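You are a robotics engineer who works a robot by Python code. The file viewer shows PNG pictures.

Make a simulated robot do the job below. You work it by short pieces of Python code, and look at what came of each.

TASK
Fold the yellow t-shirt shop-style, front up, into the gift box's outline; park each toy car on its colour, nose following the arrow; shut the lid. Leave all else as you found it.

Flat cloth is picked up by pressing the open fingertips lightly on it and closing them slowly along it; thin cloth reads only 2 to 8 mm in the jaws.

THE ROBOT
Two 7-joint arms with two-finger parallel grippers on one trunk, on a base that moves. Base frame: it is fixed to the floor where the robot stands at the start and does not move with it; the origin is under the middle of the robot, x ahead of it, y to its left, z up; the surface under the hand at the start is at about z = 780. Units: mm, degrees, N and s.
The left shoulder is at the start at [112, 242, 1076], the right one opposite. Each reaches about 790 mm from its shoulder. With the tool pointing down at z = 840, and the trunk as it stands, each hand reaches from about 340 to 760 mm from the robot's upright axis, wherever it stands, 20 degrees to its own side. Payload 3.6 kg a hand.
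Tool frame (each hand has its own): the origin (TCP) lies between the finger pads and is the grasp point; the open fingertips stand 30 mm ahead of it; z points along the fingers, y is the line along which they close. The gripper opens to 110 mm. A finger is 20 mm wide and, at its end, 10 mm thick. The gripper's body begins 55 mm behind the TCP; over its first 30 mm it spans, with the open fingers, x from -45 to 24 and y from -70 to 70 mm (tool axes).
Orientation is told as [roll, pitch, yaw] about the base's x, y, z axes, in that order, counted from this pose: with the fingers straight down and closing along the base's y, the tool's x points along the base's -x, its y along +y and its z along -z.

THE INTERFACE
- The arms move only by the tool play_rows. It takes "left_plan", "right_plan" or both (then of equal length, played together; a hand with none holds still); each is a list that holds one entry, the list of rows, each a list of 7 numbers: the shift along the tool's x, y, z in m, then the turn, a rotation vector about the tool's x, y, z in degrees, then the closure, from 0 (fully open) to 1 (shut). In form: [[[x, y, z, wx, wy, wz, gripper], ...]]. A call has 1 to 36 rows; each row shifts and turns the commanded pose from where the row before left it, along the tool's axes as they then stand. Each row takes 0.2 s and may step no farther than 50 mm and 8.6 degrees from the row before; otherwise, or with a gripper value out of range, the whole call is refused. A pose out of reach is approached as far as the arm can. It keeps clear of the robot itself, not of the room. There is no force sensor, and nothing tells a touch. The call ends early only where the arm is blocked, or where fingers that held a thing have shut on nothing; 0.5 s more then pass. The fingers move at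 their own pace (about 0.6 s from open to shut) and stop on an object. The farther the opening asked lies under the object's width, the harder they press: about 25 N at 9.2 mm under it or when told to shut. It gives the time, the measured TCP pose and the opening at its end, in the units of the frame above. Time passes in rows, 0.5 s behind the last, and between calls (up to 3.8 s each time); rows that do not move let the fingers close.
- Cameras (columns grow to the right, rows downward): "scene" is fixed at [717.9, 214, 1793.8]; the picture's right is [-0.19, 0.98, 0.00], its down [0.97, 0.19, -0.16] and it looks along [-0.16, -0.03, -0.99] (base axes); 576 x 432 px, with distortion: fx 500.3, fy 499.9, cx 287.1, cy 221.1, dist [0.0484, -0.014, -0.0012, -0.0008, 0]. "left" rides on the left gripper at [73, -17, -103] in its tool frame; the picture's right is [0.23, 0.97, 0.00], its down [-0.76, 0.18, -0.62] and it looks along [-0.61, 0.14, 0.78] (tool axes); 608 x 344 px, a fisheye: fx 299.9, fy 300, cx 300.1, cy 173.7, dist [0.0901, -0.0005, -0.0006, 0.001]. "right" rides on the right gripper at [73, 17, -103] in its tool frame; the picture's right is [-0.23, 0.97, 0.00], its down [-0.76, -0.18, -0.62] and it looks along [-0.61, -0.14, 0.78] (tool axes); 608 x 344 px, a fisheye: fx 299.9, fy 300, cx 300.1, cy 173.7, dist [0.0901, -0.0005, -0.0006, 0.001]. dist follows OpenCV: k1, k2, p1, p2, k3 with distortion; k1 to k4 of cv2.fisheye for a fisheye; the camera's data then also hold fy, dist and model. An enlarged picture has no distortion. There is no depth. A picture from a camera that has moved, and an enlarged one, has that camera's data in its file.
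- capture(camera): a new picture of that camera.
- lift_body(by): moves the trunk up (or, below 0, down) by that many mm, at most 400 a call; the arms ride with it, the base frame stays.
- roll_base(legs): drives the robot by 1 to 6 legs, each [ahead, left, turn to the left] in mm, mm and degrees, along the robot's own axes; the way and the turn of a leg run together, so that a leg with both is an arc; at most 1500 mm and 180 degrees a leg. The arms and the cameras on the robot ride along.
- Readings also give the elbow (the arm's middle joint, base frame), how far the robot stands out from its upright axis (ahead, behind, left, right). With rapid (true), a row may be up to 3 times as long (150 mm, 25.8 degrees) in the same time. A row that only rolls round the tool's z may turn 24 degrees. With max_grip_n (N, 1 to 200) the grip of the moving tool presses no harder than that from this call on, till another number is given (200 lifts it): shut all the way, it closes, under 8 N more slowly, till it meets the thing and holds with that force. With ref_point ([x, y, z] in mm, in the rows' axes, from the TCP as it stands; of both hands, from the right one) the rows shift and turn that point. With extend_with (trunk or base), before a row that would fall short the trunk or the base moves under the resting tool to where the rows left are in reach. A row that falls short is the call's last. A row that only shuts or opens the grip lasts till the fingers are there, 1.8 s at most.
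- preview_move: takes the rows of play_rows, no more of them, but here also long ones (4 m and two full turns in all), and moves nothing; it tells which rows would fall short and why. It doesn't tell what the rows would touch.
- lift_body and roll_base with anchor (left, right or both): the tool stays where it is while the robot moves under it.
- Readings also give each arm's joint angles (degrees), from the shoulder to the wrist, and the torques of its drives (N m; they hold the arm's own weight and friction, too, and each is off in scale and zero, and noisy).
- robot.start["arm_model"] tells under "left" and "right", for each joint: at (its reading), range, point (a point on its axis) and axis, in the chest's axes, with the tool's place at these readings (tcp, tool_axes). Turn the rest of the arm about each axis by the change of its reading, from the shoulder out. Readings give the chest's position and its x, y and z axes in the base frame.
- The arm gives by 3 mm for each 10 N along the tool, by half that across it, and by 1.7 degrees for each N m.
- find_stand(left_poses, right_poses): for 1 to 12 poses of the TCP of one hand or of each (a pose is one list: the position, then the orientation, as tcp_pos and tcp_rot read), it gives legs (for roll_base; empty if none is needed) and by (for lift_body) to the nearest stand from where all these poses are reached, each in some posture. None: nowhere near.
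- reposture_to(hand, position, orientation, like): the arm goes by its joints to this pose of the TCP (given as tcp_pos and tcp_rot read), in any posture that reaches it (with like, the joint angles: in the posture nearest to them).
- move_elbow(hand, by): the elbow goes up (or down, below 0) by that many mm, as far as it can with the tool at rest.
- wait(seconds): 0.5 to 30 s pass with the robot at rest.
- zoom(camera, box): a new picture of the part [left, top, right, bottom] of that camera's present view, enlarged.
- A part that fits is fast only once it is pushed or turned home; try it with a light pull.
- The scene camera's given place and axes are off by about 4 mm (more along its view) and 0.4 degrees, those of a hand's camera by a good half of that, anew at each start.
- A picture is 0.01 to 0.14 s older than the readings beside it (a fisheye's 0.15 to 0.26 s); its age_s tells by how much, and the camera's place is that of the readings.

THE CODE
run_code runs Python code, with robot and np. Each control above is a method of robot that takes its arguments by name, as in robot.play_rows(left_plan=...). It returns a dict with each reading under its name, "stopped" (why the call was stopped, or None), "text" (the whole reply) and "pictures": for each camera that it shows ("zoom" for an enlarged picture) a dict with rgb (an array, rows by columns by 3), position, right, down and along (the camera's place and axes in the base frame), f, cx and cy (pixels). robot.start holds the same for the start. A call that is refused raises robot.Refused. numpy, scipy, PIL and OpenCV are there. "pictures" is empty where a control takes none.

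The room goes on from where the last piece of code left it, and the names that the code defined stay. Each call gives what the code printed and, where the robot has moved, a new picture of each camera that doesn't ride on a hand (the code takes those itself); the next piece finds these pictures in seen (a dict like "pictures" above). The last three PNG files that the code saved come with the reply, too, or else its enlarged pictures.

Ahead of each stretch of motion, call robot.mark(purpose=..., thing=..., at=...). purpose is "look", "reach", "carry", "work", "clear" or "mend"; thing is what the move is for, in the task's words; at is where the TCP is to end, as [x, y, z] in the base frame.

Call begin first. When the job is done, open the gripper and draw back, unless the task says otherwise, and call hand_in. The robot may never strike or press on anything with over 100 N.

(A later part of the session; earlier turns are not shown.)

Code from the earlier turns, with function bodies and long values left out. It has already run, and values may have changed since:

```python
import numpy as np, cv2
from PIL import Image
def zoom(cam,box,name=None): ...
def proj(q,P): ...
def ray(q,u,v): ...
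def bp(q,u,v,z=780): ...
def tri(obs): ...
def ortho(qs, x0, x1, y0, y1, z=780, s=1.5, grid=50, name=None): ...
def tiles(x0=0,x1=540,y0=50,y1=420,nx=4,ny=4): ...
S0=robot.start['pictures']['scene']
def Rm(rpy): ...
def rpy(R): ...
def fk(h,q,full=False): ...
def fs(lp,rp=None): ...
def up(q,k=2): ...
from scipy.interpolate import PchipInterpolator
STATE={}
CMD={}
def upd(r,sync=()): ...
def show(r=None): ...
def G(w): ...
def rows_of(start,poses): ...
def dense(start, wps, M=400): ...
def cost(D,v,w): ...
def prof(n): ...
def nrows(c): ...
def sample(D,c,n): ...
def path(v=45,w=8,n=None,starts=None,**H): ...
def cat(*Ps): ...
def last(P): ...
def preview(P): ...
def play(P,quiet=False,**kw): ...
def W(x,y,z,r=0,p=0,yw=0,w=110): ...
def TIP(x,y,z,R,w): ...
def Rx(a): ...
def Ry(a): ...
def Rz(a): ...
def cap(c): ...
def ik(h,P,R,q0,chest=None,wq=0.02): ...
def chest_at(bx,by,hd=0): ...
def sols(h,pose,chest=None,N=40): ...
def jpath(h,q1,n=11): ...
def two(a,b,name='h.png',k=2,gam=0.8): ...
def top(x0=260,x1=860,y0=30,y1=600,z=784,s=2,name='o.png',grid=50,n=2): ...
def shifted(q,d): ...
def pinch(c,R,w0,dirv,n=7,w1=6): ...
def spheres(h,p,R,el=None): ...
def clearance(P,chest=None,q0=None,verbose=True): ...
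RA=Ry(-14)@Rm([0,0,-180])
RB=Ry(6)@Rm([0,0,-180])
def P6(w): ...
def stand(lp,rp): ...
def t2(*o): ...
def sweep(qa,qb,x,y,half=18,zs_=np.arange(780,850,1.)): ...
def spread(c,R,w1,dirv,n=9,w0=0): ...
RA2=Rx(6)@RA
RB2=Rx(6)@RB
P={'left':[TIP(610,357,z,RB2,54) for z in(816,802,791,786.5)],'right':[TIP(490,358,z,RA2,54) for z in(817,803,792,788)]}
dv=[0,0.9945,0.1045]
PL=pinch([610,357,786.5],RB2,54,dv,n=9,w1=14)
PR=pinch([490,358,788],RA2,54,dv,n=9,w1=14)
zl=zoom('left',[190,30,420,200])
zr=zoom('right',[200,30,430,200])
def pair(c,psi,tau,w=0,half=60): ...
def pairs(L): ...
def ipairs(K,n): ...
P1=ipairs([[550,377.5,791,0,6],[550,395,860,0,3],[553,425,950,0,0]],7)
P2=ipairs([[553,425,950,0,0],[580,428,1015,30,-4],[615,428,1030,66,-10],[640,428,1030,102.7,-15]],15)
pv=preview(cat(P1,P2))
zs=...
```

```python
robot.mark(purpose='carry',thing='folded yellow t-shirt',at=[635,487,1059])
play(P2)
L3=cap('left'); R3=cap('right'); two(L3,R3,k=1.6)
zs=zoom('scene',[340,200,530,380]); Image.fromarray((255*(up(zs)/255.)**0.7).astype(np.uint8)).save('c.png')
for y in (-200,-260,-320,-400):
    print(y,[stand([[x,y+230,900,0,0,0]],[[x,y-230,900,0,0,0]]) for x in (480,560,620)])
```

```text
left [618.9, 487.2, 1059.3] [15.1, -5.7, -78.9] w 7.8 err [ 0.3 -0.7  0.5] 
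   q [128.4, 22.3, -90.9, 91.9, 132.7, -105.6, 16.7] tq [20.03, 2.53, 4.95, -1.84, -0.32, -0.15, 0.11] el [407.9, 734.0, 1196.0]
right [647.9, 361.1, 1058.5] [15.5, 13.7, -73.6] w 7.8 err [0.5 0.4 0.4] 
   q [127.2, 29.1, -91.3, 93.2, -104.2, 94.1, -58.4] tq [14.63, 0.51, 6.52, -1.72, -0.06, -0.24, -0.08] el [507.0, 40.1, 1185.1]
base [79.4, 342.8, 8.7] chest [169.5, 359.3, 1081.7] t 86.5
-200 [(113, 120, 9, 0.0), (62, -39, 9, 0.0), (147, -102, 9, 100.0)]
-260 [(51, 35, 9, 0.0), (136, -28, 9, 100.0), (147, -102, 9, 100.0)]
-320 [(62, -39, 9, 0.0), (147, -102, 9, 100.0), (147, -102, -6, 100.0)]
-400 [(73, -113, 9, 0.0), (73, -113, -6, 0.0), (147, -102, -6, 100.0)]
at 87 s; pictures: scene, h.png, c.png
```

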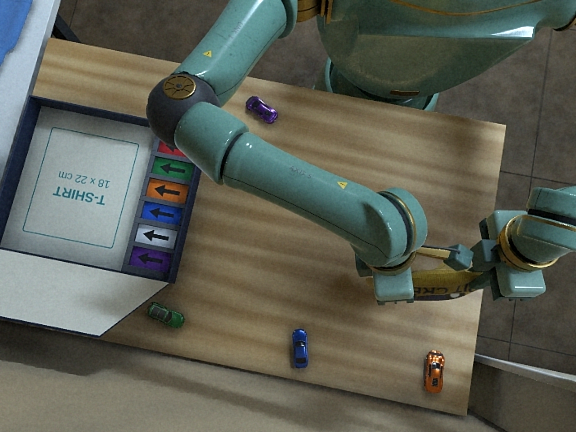

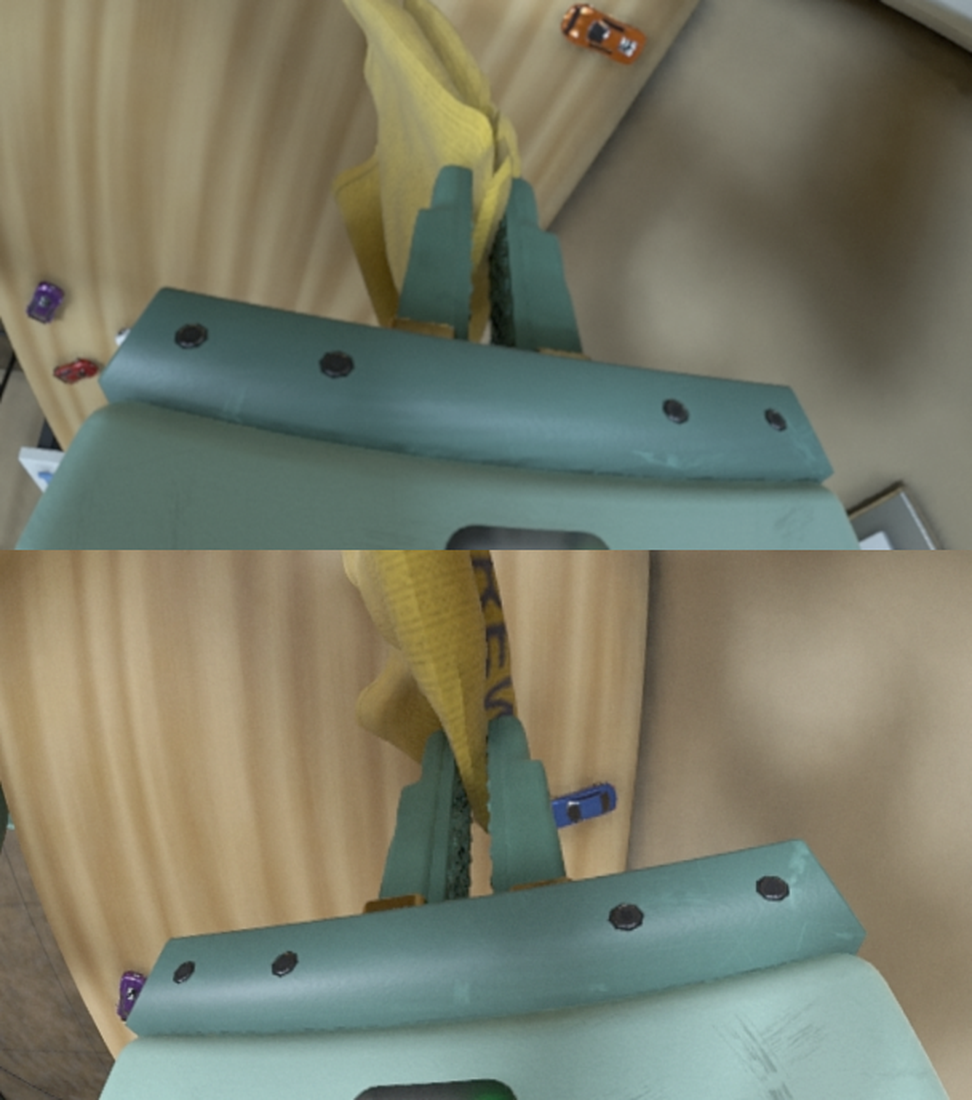

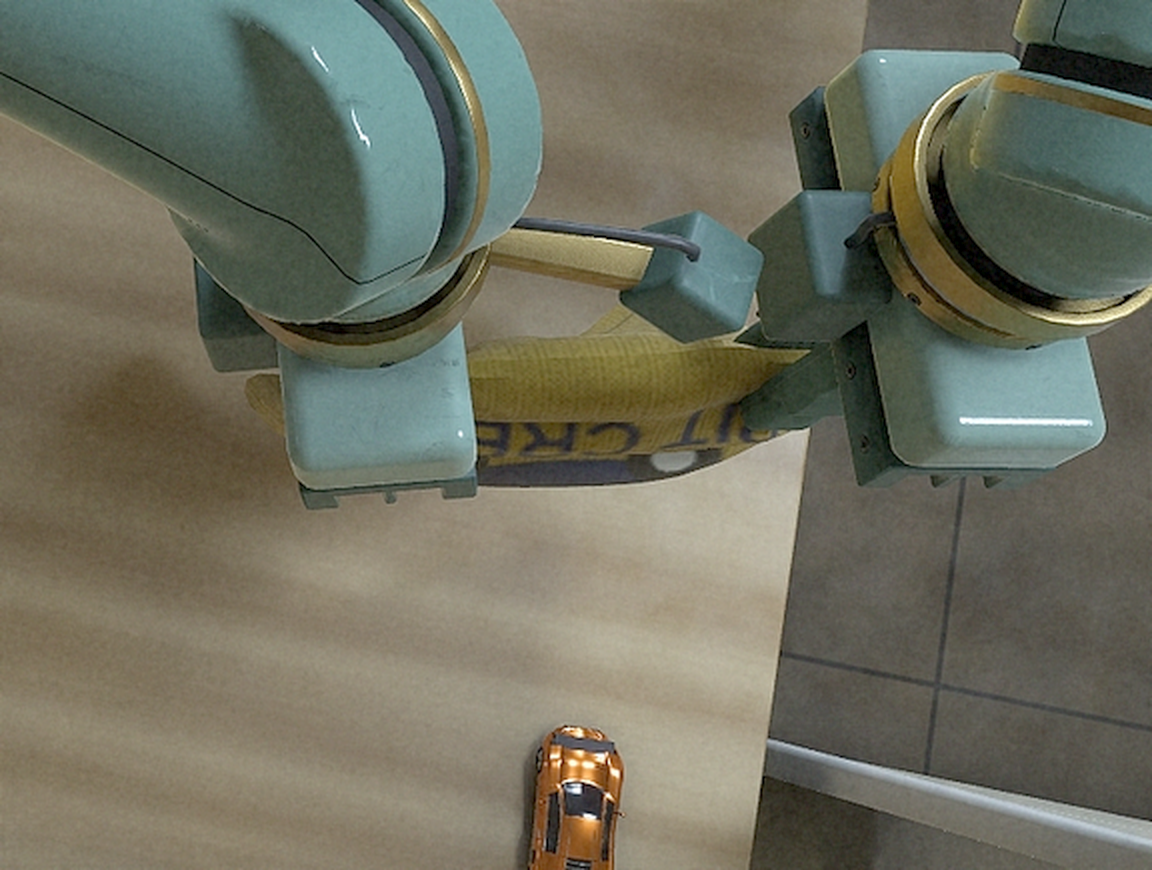

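```python
for y in (-450,-500,-560,-620,-700):
    print(y,[stand([[x,y+230,1000,0,0,0]],[[x,y-230,1000,0,0,0]]) for x in (300,400,480,560)])
zl=zoom('left',[170,0,370,200]); zr=zoom('right',[170,0,370,200]); two(zl,zr,k=1.2)
```

```text
-450 [(-1, -125, 9, 0.0), (73, -113, 9, 0.0), (147, -102, 9, 100.0), (147, -102, -6, 100.0)]
-500 [(11, -199, 9, 0.0), (11, -199, 9, 0.0), (147, -102, -6, 100.0), (147, -102, -6, 100.0)]
-560 [(11, -199, 9, 0.0), (11, -199, -6, 0.0), (4, -655, 9, 100.0), (4, -655, 9, 100.0)]
-620 [(-52, -284, 9, 0.0), (-92, -518, 9, 0.0), (4, -655, 9, 100.0), (4, -655, 9, 100.0)]
-700 [(-104, -444, 9, 0.0), (-81, -592, 9, 0.0), (4, -655, 9, 100.0), (16, -729, 9, 100.0)]
at 87 s; pictures: scene, h.png
```

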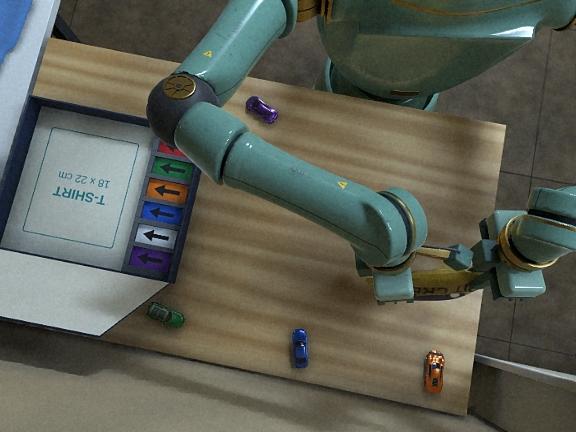

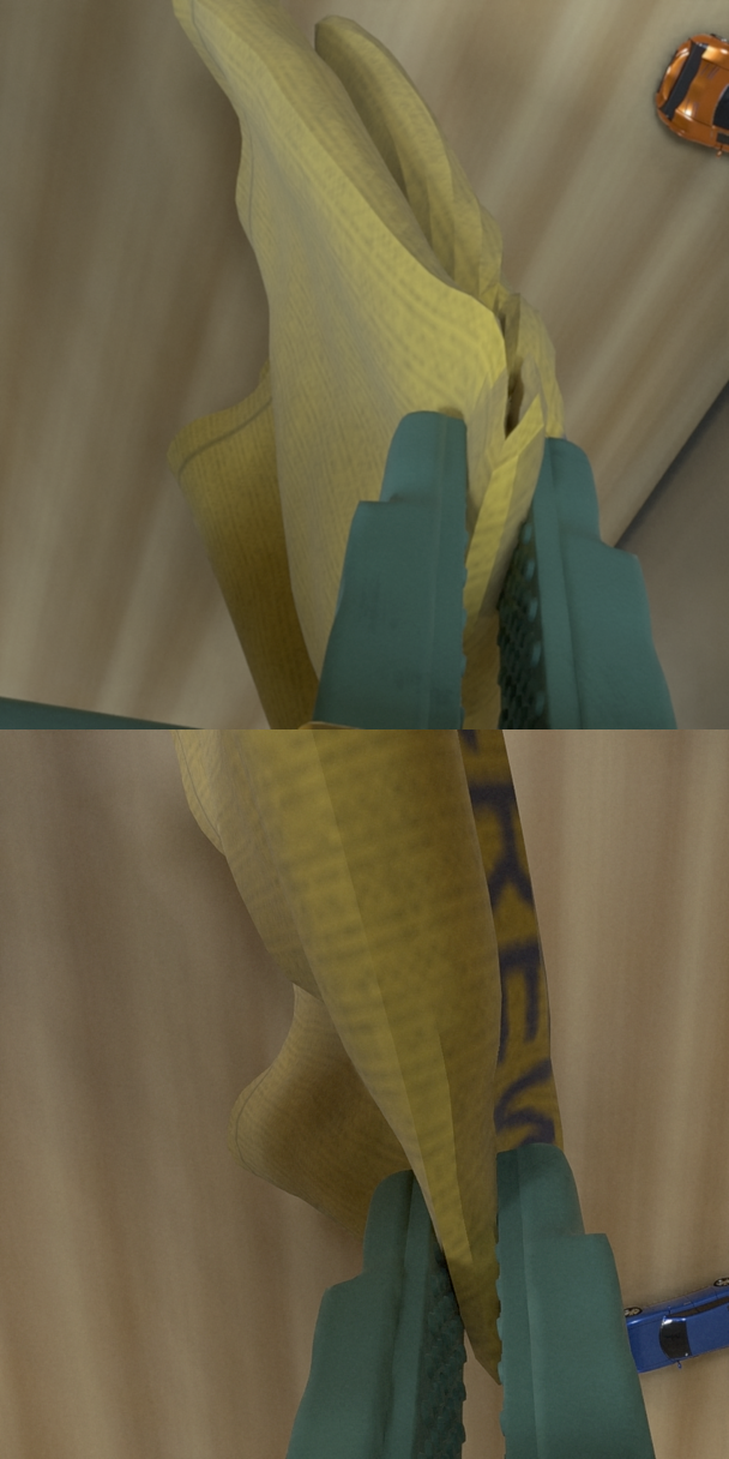

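```python
Pq,e=tri([(zl,170/1.2,445/1.2),(zr,230/1.2,(1128-729)/1.2)]); print(Pq,e, 'in pair frame',Rz(-102.7)@(Pq-[640,428,1030]))
Pq,e=tri([(zl,265/1.2,372/1.2),(zr,294/1.2,(985-729)/1.2)]); print(Pq,e, 'in pair frame',Rz(-102.7)@(Pq-[640,428,1030]))
def to_now(P,bx,by,hd):
    x0,y0,h0=STATE['robot x, y, heading']; Z=Rz(h0-hd)
    return {h:[(np.array([x0,y0,0])+Z@(p-[bx,by,0]),Z@R,g) for p,R,g in P[h]] for h in P}
for b in((11,-195,-4),(11,-195,-10)):
    Pt=cat(ipairs([[600,-243,1030,90,-15],[685,-243,975,90,-15]],5),ipairs([[685,-243,975,90,-15],[600,-243,890,90,-25],[500,-243,808,90,-32]],9))
    Pn=to_now(Pt,*b); clearance(Pn); preview(Pn)
```

```text
[608.92373232 364.07449623 865.01990331] [array([-2.5,  0.3]), array([ 2.5, -1.1])] in pair frame [ -55.52953767   44.36975198 -164.98009669]
[630.16740309 404.19821603 871.61485673] [array([ 0.4, -0. ]), array([-0.4,  0.2])] in pair frame [ -21.05780336   14.8247698  -158.38514327]
clearance [20, 20, 20, 20, 20, 20, 20, 20, 20, 20, 20, 20, 20, 20] {'left': array([ 104.,   22., -107.,  125.,   77.,  -99.,   52.]), 'right': array([ 101.,   40., -104.,  130., -159.,   78.,  -18.])}
14 rows: every row is in reach
clearance [20, 20, 20, 20, 20, 20, 20, 20, 20, 20, 20, 20, 20, 20] {'left': array([ 104.,   30., -108.,  131.,   77., -102.,   58.]), 'right': array([ 101.,   31., -103.,  124., -156.,   75.,  -20.])}
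14 rows: every row is in reach
at 87 s; pictures: scene
```

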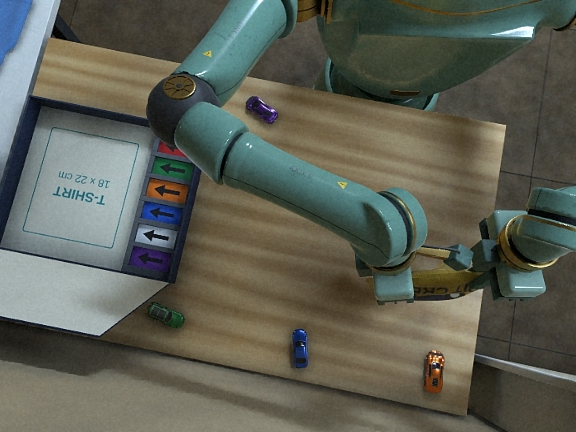

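```python
robot.mark(purpose='carry',thing='folded yellow t-shirt',at=[592,-180,1059])
r=robot.roll_base(legs=[[-90.4,-534.5,-12.7]]); upd(r,('left','right')); show(r)
def tipof(h): return CMD[h][0]+30*CMD[h][1][:,2]
print(tipof('left'),tipof('right'))
L3=cap('left'); R3=cap('right'); two(L3,R3,k=1.6)
zs=zoom('scene',[0,90,220,290]); Image.fromarray((255*(up(zs)/255.)**0.7).astype(np.uint8)).save('c.png')
```

```text
left [565.2, -173.5, 1059.1] [15.1, -5.8, -92.4] w 7.8 err [0. 0. 0.] 
   q [128.3, 22.3, -90.9, 91.9, 132.7, -105.6, 16.7] tq [20.12, 2.39, 5.13, -1.37, -0.41, 0.01, 0.05] el [418.1, 114.9, 1196.0]
right [563.1, -303.3, 1058.4] [15.4, 13.7, -87.1] w 8.0 err [0. 0. 0.] 
   q [127.3, 29.2, -91.3, 93.3, -104.2, 94.2, -58.5] tq [15.49, 0.15, 6.31, -2.5, -0.18, -0.12, -0.01] el [352.0, -584.0, 1185.0]
base [4.7, -184.7, -4.6] chest [98.6, -192.8, 1081.8] t 90.9
[ 572.88570949 -176.75170908 1030.28409714] [ 570.70991753 -296.05567746 1030.30001875]
at 92 s; pictures: scene, h.png, c.png
```

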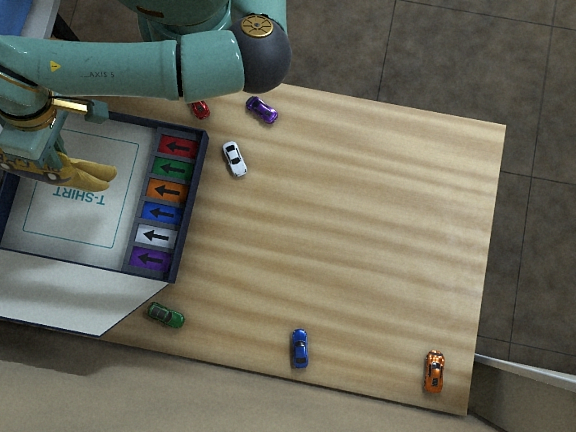

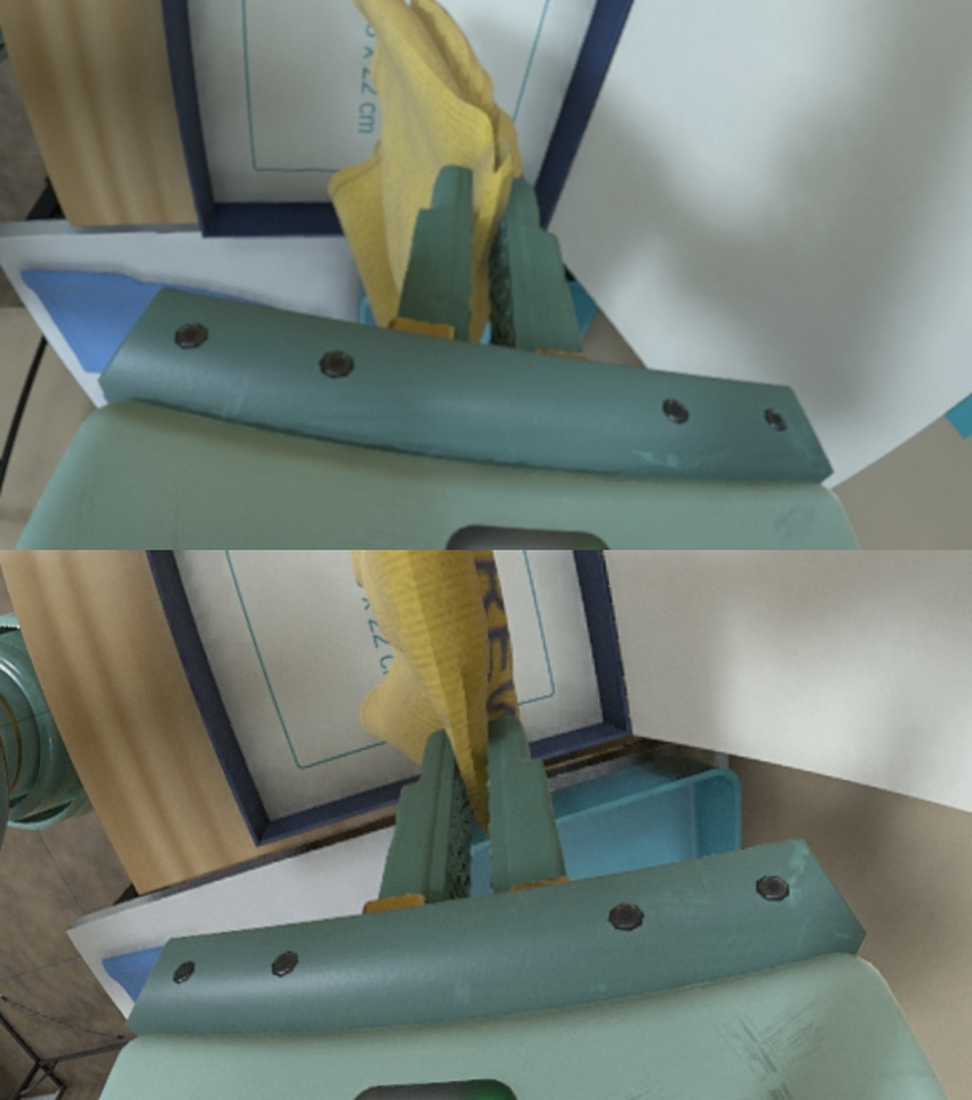

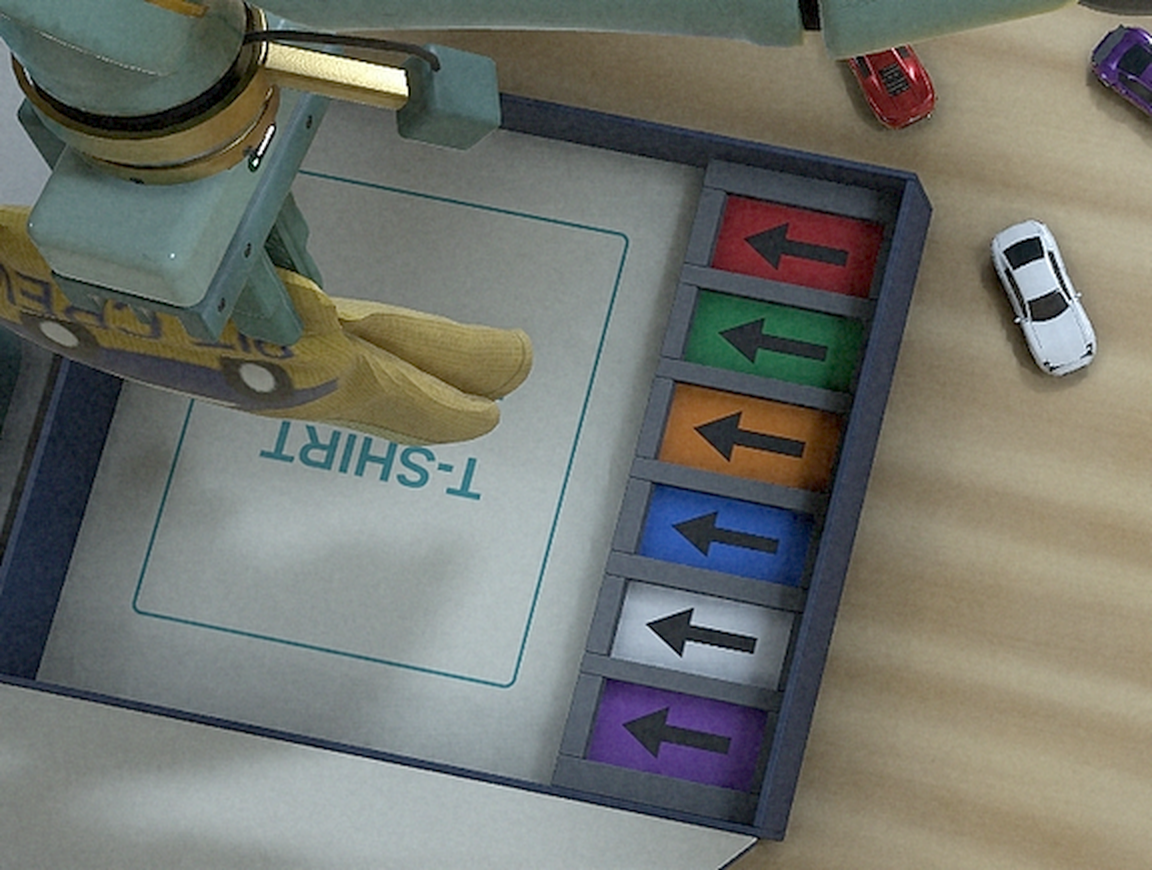

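```python
print('near right corner',tri([(R3,301/1.6,218/1.6),(L3,254/1.6,170/1.6)]),tri([(R3,301/1.6,218/1.6),(S0,133/2.5,317/2.5)]))
print('far right corner',tri([(R3,555/1.6,143/1.6),(zs,131/2,611/2)]))
for z in (784,786):
    print(z,[np.round(bp(R3,u/1.6,v/1.6,z)) for u,v in((301,218),(555,143))],np.round(bp(L3,254/1.6,170/1.6,z)),[np.round(bp(zs,u/2,v/2,z)) for u,v in((630,234),(514,689),(131,611))])
print('box rim near right',tri([(R3,258/1.6,294/1.6),(L3,202/1.6,237/1.6),(S0,79/2.5,241/2.5)]))
zl=zoom('left',[170,0,370,200])
print('collar half corner',tri([(zl,320/1.2,22/1.2),(zs,497/2,412/2)]))
a=ortho(R3,400,740,-400,-140,785,2.5,grid=20,name='a.png');b=ortho(L3,400,740,-400,-140,785,2.5,grid=20,name='b.png')
```

```text
near right corner (array([ 462.46803127, -329.64660082,  792.51944093]), [array([ 1. , -0.5]), array([-1.1,  0.2])]) (array([ 458.60100031, -329.05787554,  796.12900825]), [array([-2.4,  0.6]), array([-0.3,  1.5])])
far right corner (array([ 675.94583623, -327.65340575,  801.11610437]), [array([0.4, 0.3]), array([ 0.8, -0.3])])
784 [array([ 459., -331.,  784.]), array([ 681., -330.,  784.])] [ 462. -335.  784.] [array([ 452., -153.,  784.]), array([ 676., -153.,  784.]), array([ 676., -338.,  784.])]
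786 [array([ 459., -331.,  786.]), array([ 680., -330.,  786.])] [ 463. -334.  786.] [array([ 453., -152.,  786.]), array([ 676., -152.,  786.]), array([ 676., -336.,  786.])]
box rim near right (array([ 417.3697723 , -366.57950301,  834.52916796]), [array([-0.6, -0. ]), array([-2.9, -0. ]), array([-0.8,  2.1])])
collar half corner (array([ 564.86771184, -158.52608505,  872.64123553]), [array([-0.7, -2. ]), array([-0.6,  0.1])])
at 96 s; pictures: a.png, b.png
```

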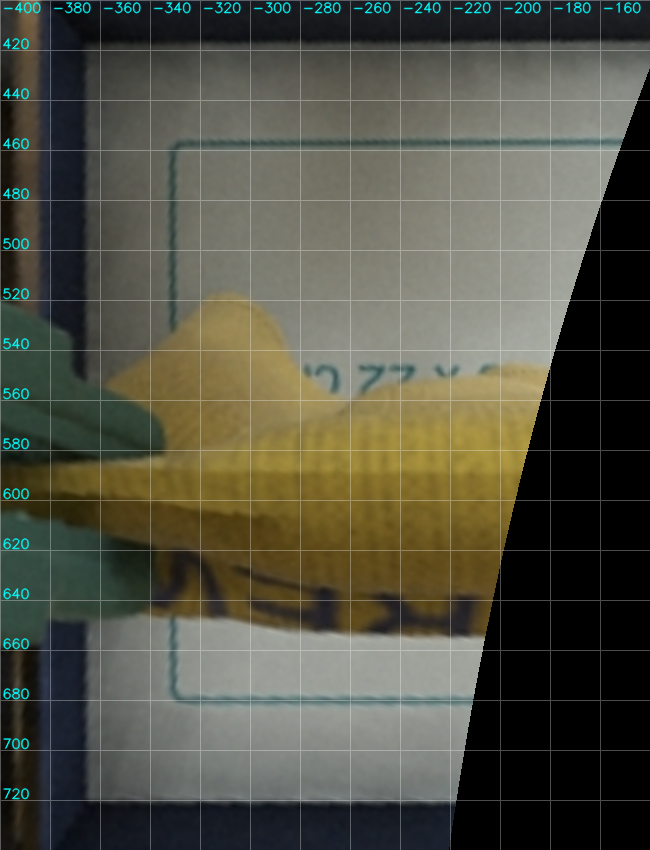

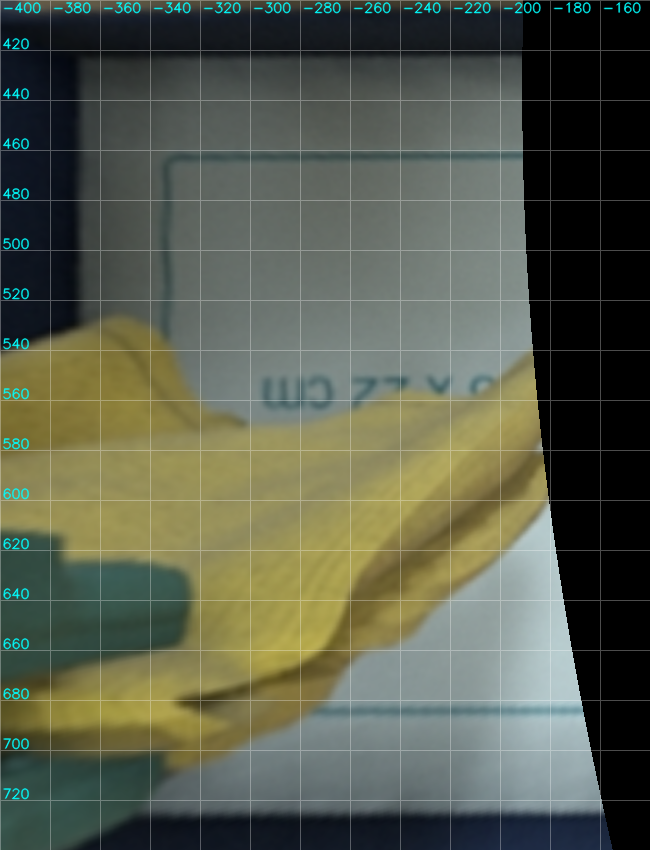

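```python
robot.mark(purpose='carry',thing='folded yellow t-shirt',at=[625,-180,945])
c0=(tipof('left')+tipof('right'))/2
Pa=ipairs([[*c0,89.2,-15],[650,-241,1005,90,-18],[711,-242,972,90,-20]],8)
Pb=pairs([([708,-242,966],90,-20),([693,-242,957],90,-20),([674,-242,947],90,-21),([655,-242,934],90,-22),([642,-242,922],90,-23),([637,-242,917],90,-23)])
P=cat(Pa,Pb); clearance(P); pv=preview(P)
if 'every row' in pv['text']:
    play(P)
    L3=cap('left'); R3=cap('right'); two(L3,R3,k=1.6)
    zs=zoom('scene',[0,130,180,300]); Image.fromarray((255*(up(zs)/255.)**0.7).astype(np.uint8)).save('c.png')
```

```text
clearance [20, 20, 20, 20, 20, 20, 20, 20, 20, 20, 20, 20, 20, 20] {'left': array([114.,  21., -94.,  90., 105., -91.,  12.]), 'right': array([ 113.,   28.,  -95.,   90., -116.,   76.,  -54.])}
14 rows: every row is in reach
left [624.9, -179.3, 944.7] [23.0, -5.3, -92.5] w 7.7 err [-0.4 -0.4  0.2] 
   q [113.3, 21.3, -93.8, 90.3, 104.8, -92.2, 11.8] tq [22.87, 1.14, 5.25, -0.38, -0.58, -0.1, 0.07] el [441.0, 108.3, 1118.9]
right [625.4, -309.0, 944.7] [23.5, 13.1, -84.3] w 7.8 err [-0.2  0.3  0.9] 
   q [113.6, 28.4, -95.5, 90.4, -115.2, 75.8, -54.5] tq [16.82, -0.08, 6.94, -1.13, -0.17, -0.29, -0.05] el [372.0, -581.0, 1118.0]
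base [4.7, -184.7, -4.6] chest [98.3, -193.3, 1082.1] t 100.1
at 100 s; pictures: scene, h.png, c.png
```

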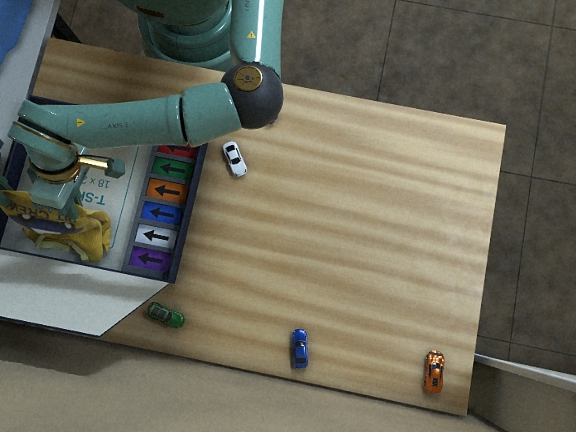

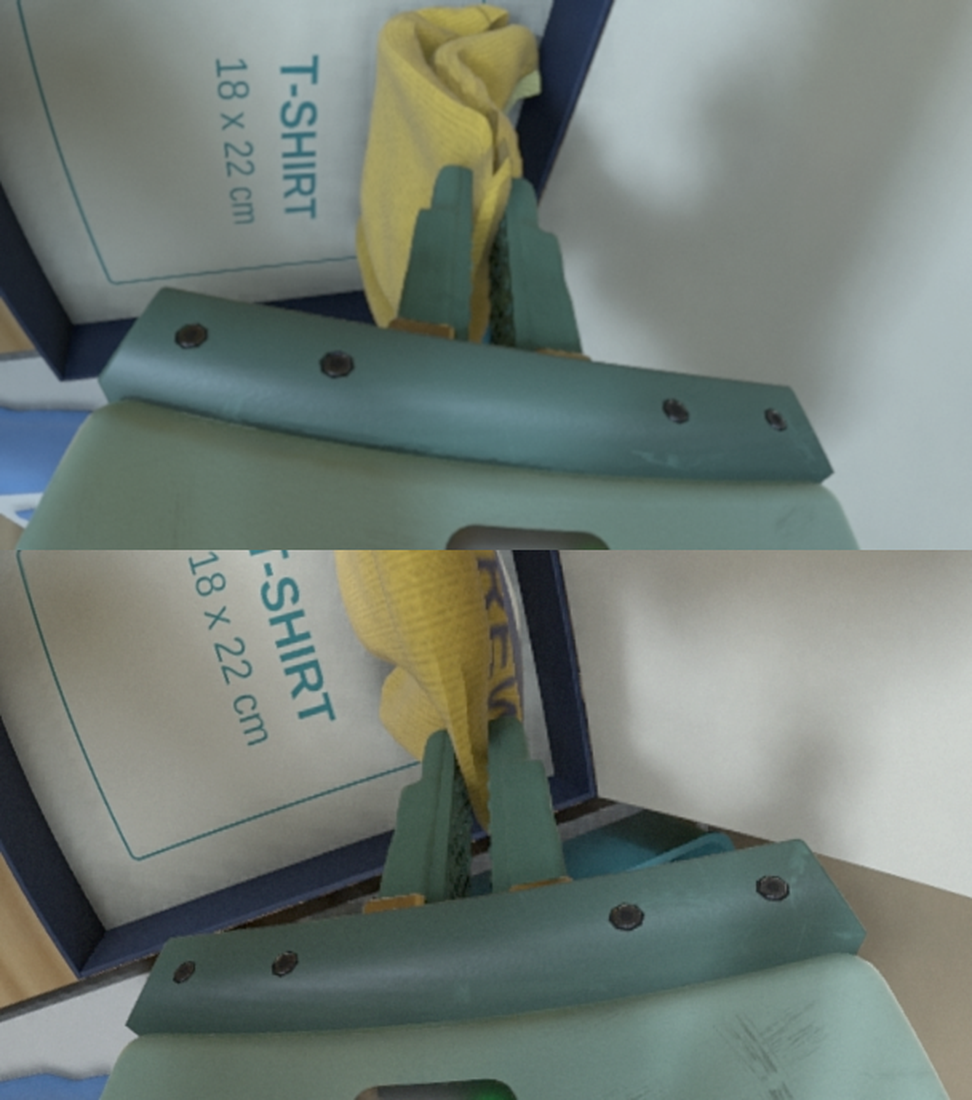

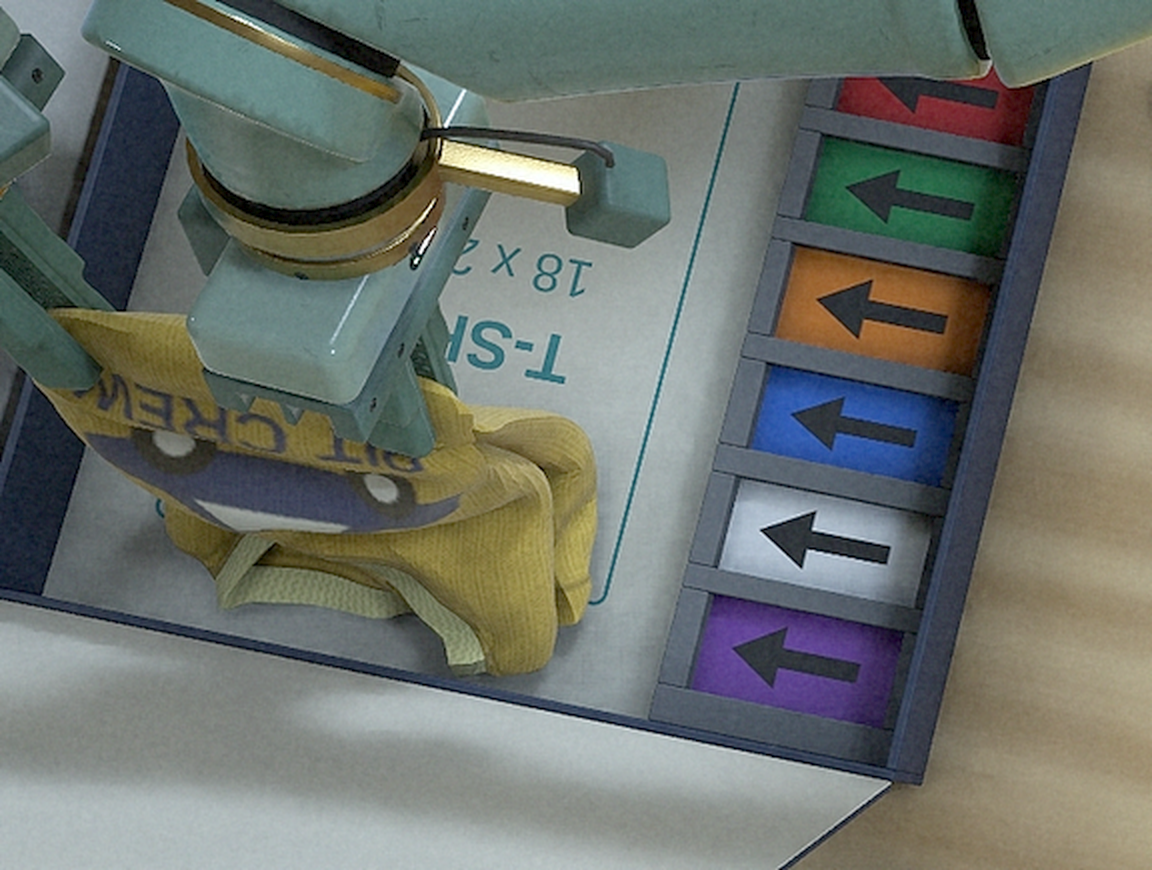

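```python
zl=zoom('left',[190,0,390,200]); zr=zoom('right',[200,0,360,160]); Image.fromarray(up(zl)).save('a.png'); Image.fromarray(up(zr)).save('b.png')
```

```text
at 100 s; pictures: a.png, b.png
```

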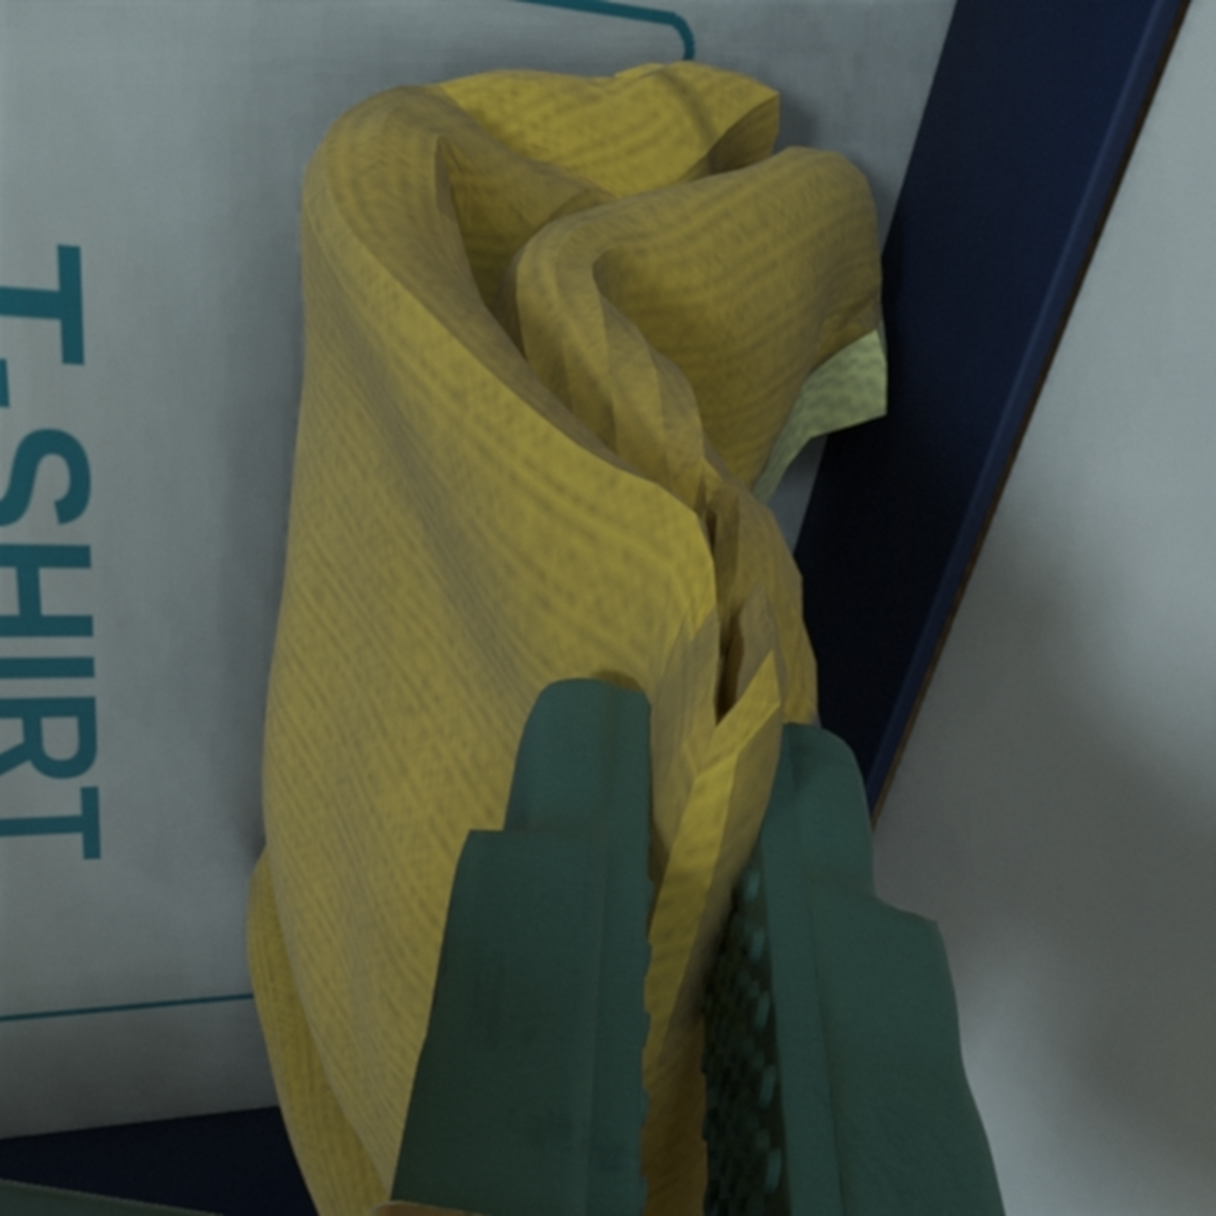

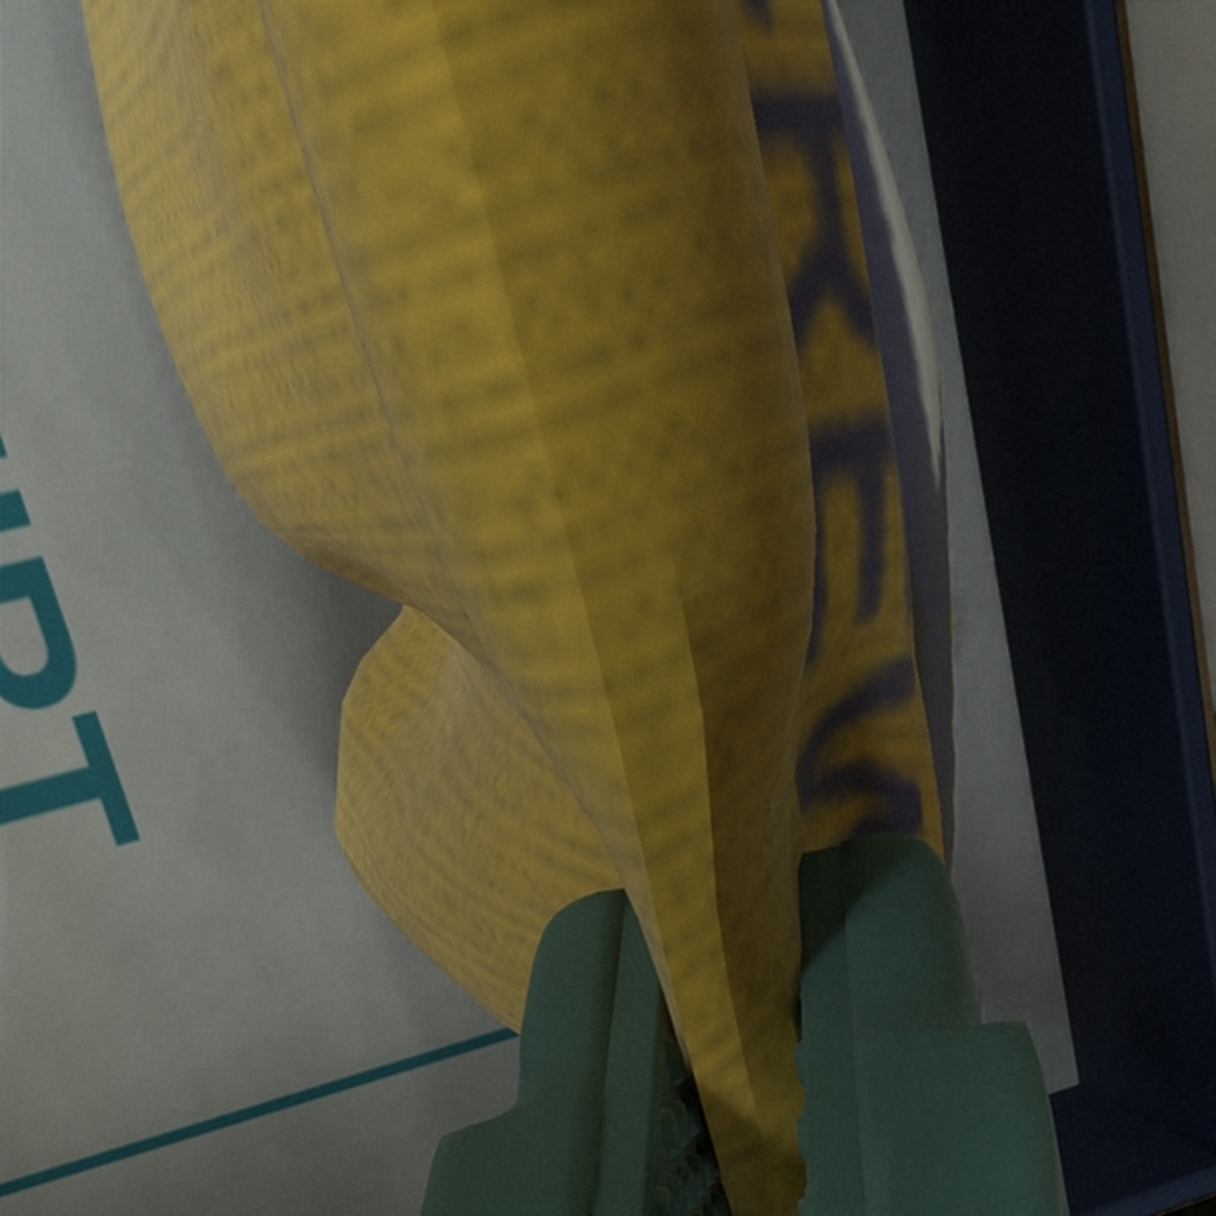

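```python
robot.mark(purpose='carry',thing='folded yellow t-shirt',at=[490,-179,833])
P=ipairs([[637,-242,917,90,-23],[588,-242,884,90,-24],[543,-242,848,90,-25],[504,-242,806,90,-25]],9)
clearance(P); pv=preview(P)
if 'every row' in pv['text']:
    play(P)
    L3=cap('left'); R3=cap('right'); two(L3,R3,k=1.6)
    zs=zoom('scene',[0,110,180,280]); Image.fromarray((255*(up(zs)/255.)**0.7).astype(np.uint8)).save('c.png')
    ortho(zs,400,740,-400,-100,790,3,grid=20,name='a.png');
```

```text
clearance [20, 20, 20, 20, 20, 20, 20, 20, 20] {'left': array([ 105.,   24., -105.,  120.,   84.,  -93.,   44.]), 'right': array([ 103.,   39., -103.,  124., -145.,   73.,  -24.])}
9 rows: every row is in reach
left [491.5, -179.7, 833.6] [24.9, -5.4, -92.7] w 7.8 err [ 0.1 -0.8  0.6] 
   q [105.7, 23.5, -105.0, 120.0, 84.5, -92.3, 43.8] tq [17.9, 0.58, 4.33, 0.96, -0.2, -0.23, 0.07] el [441.0, 120.0, 1073.9]
right [491.7, -308.6, 832.7] [25.6, 12.7, -84.2] w 8.0 err [0.  0.7 0.3] 
   q [103.0, 38.5, -103.5, 123.7, -144.7, 73.3, -23.3] tq [12.66, -0.08, 5.88, 0.85, -0.18, -0.08, -0.03] el [344.1, -629.2, 1062.1]
base [4.7, -184.7, -4.6] chest [98.2, -193.4, 1081.8] t 102.4
at 103 s; pictures: scene, h.png, c.png, a.png
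```

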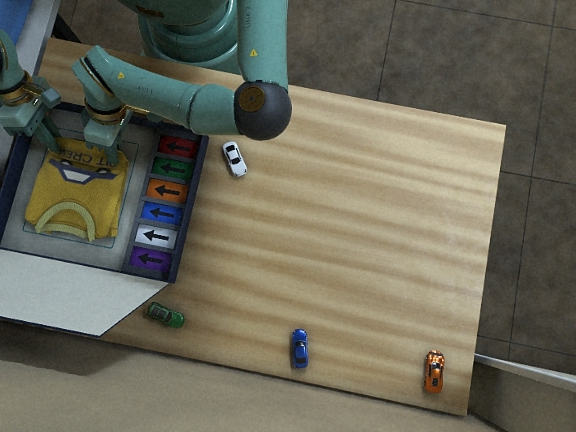

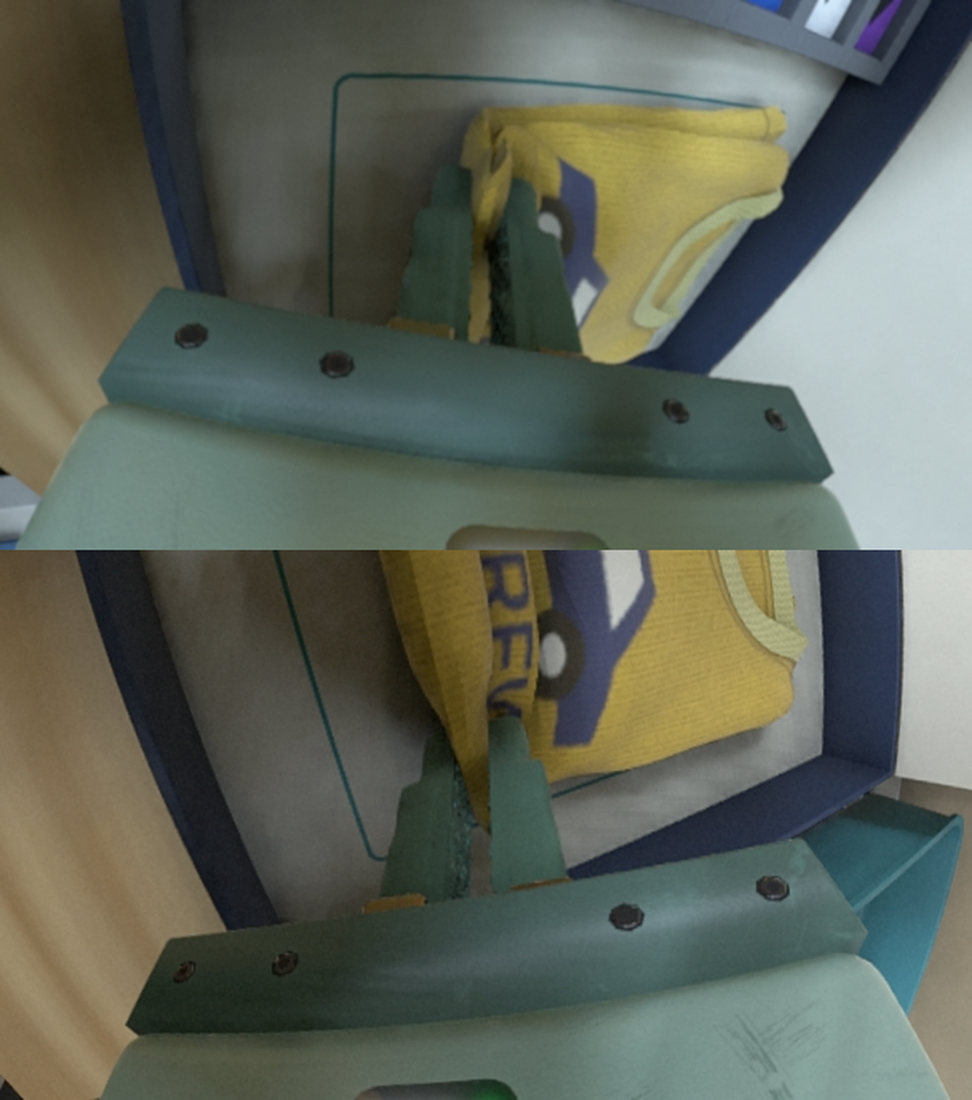

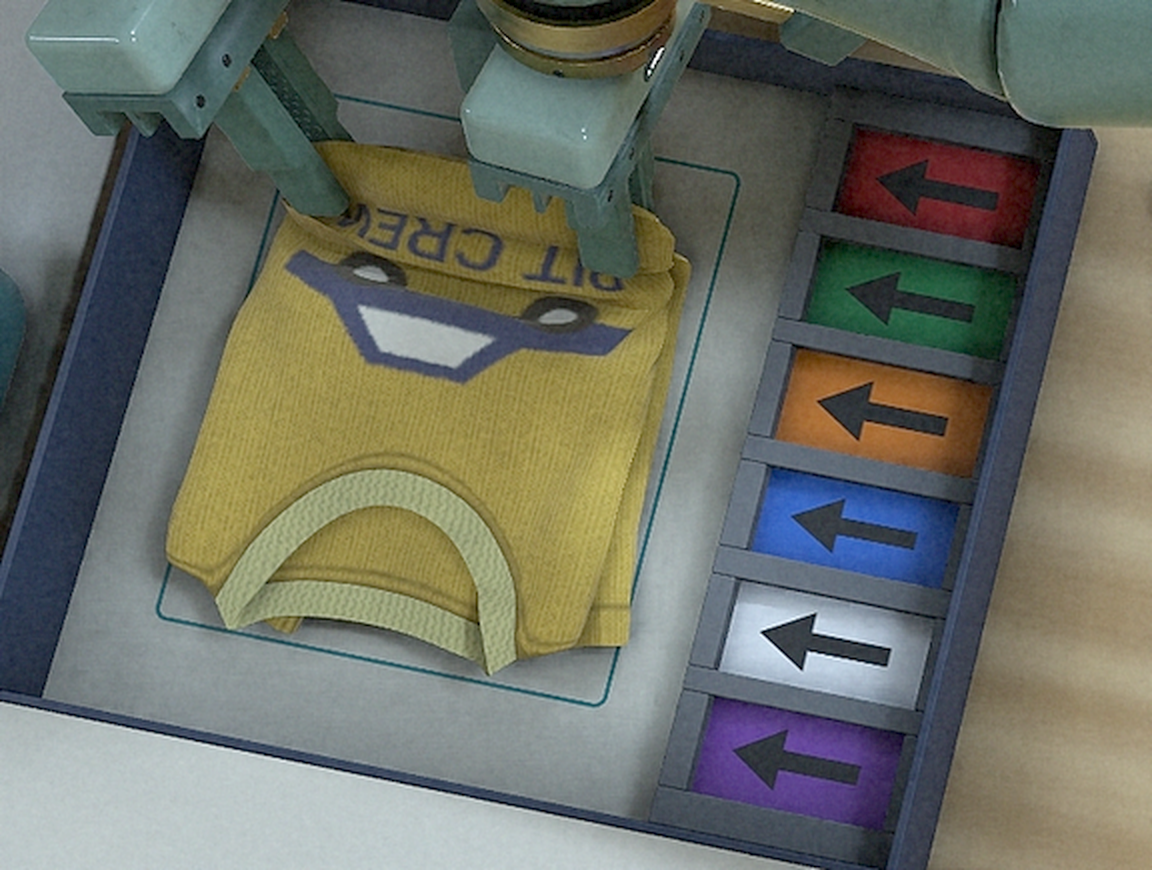

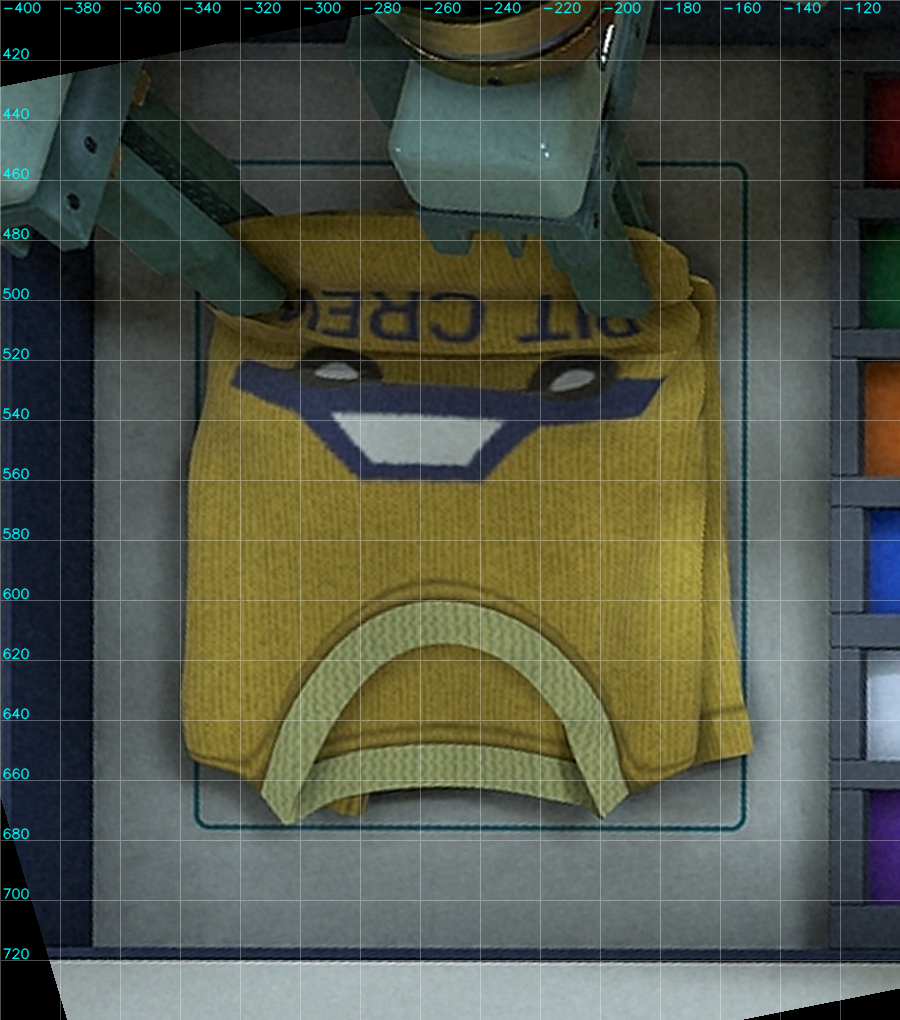

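```python
robot.mark(purpose='clear',thing='folded yellow t-shirt',at=[460,-179,900])
P=pairs([([500,-242,808],90,-21,18),([493,-242,809],90,-15,32),([484,-242,810],90,-9,44),([474,-242,811],90,-4,50),([465,-242,816],90,0,50),([461,-242,836],90,0,50),([460,-242,862],90,0,50),([460,-242,875],90,0,50)])
clearance(P); pv=preview(P)
if 'every row' in pv['text']:
    play(P)
    L3=cap('left'); R3=cap('right'); two(L3,R3,k=1.6)
    zs=zoom('scene',[0,110,180,280]); Image.fromarray((255*(up(zs)/255.)**0.7).astype(np.uint8)).save('c.png')
    ortho(zs,400,740,-400,-100,790,3,grid=20,name='a.png');
```

```text
clearance [20, 20, 20, 20, 20, 20, 20, 20] {'left': array([114.,  25., -97., 112., 124., -94.,  29.]), 'right': array([ 111.,   37.,  -95.,  115., -107.,   87.,  -43.])}
8 rows: every row is in reach
left [460.0, -179.6, 904.8] [0.2, -5.9, -90.2] w 49.8 err [ 0.  -0.7 -0. ] 
   q [114.4, 24.9, -97.2, 112.4, 124.2, -93.0, 28.9] tq [19.81, 0.65, 4.94, 0.1, 0.05, 0.12, 0.14] el [436.0, 127.0, 1122.0]
right [460.5, -308.8, 904.7] [-0.1, 14.0, -90.0] w 50.0 err [0.5 0.5 0.6] 
   q [111.5, 37.0, -95.5, 115.1, -106.8, 86.9, -43.1] tq [13.55, -0.4, 6.48, -0.65, 0.13, -0.1, -0.05] el [348.0, -622.1, 1105.1]
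base [4.7, -184.7, -4.6] chest [98.4, -193.3, 1081.7] t 105.8
at 106 s; pictures: scene, h.png, c.png, a.png
```

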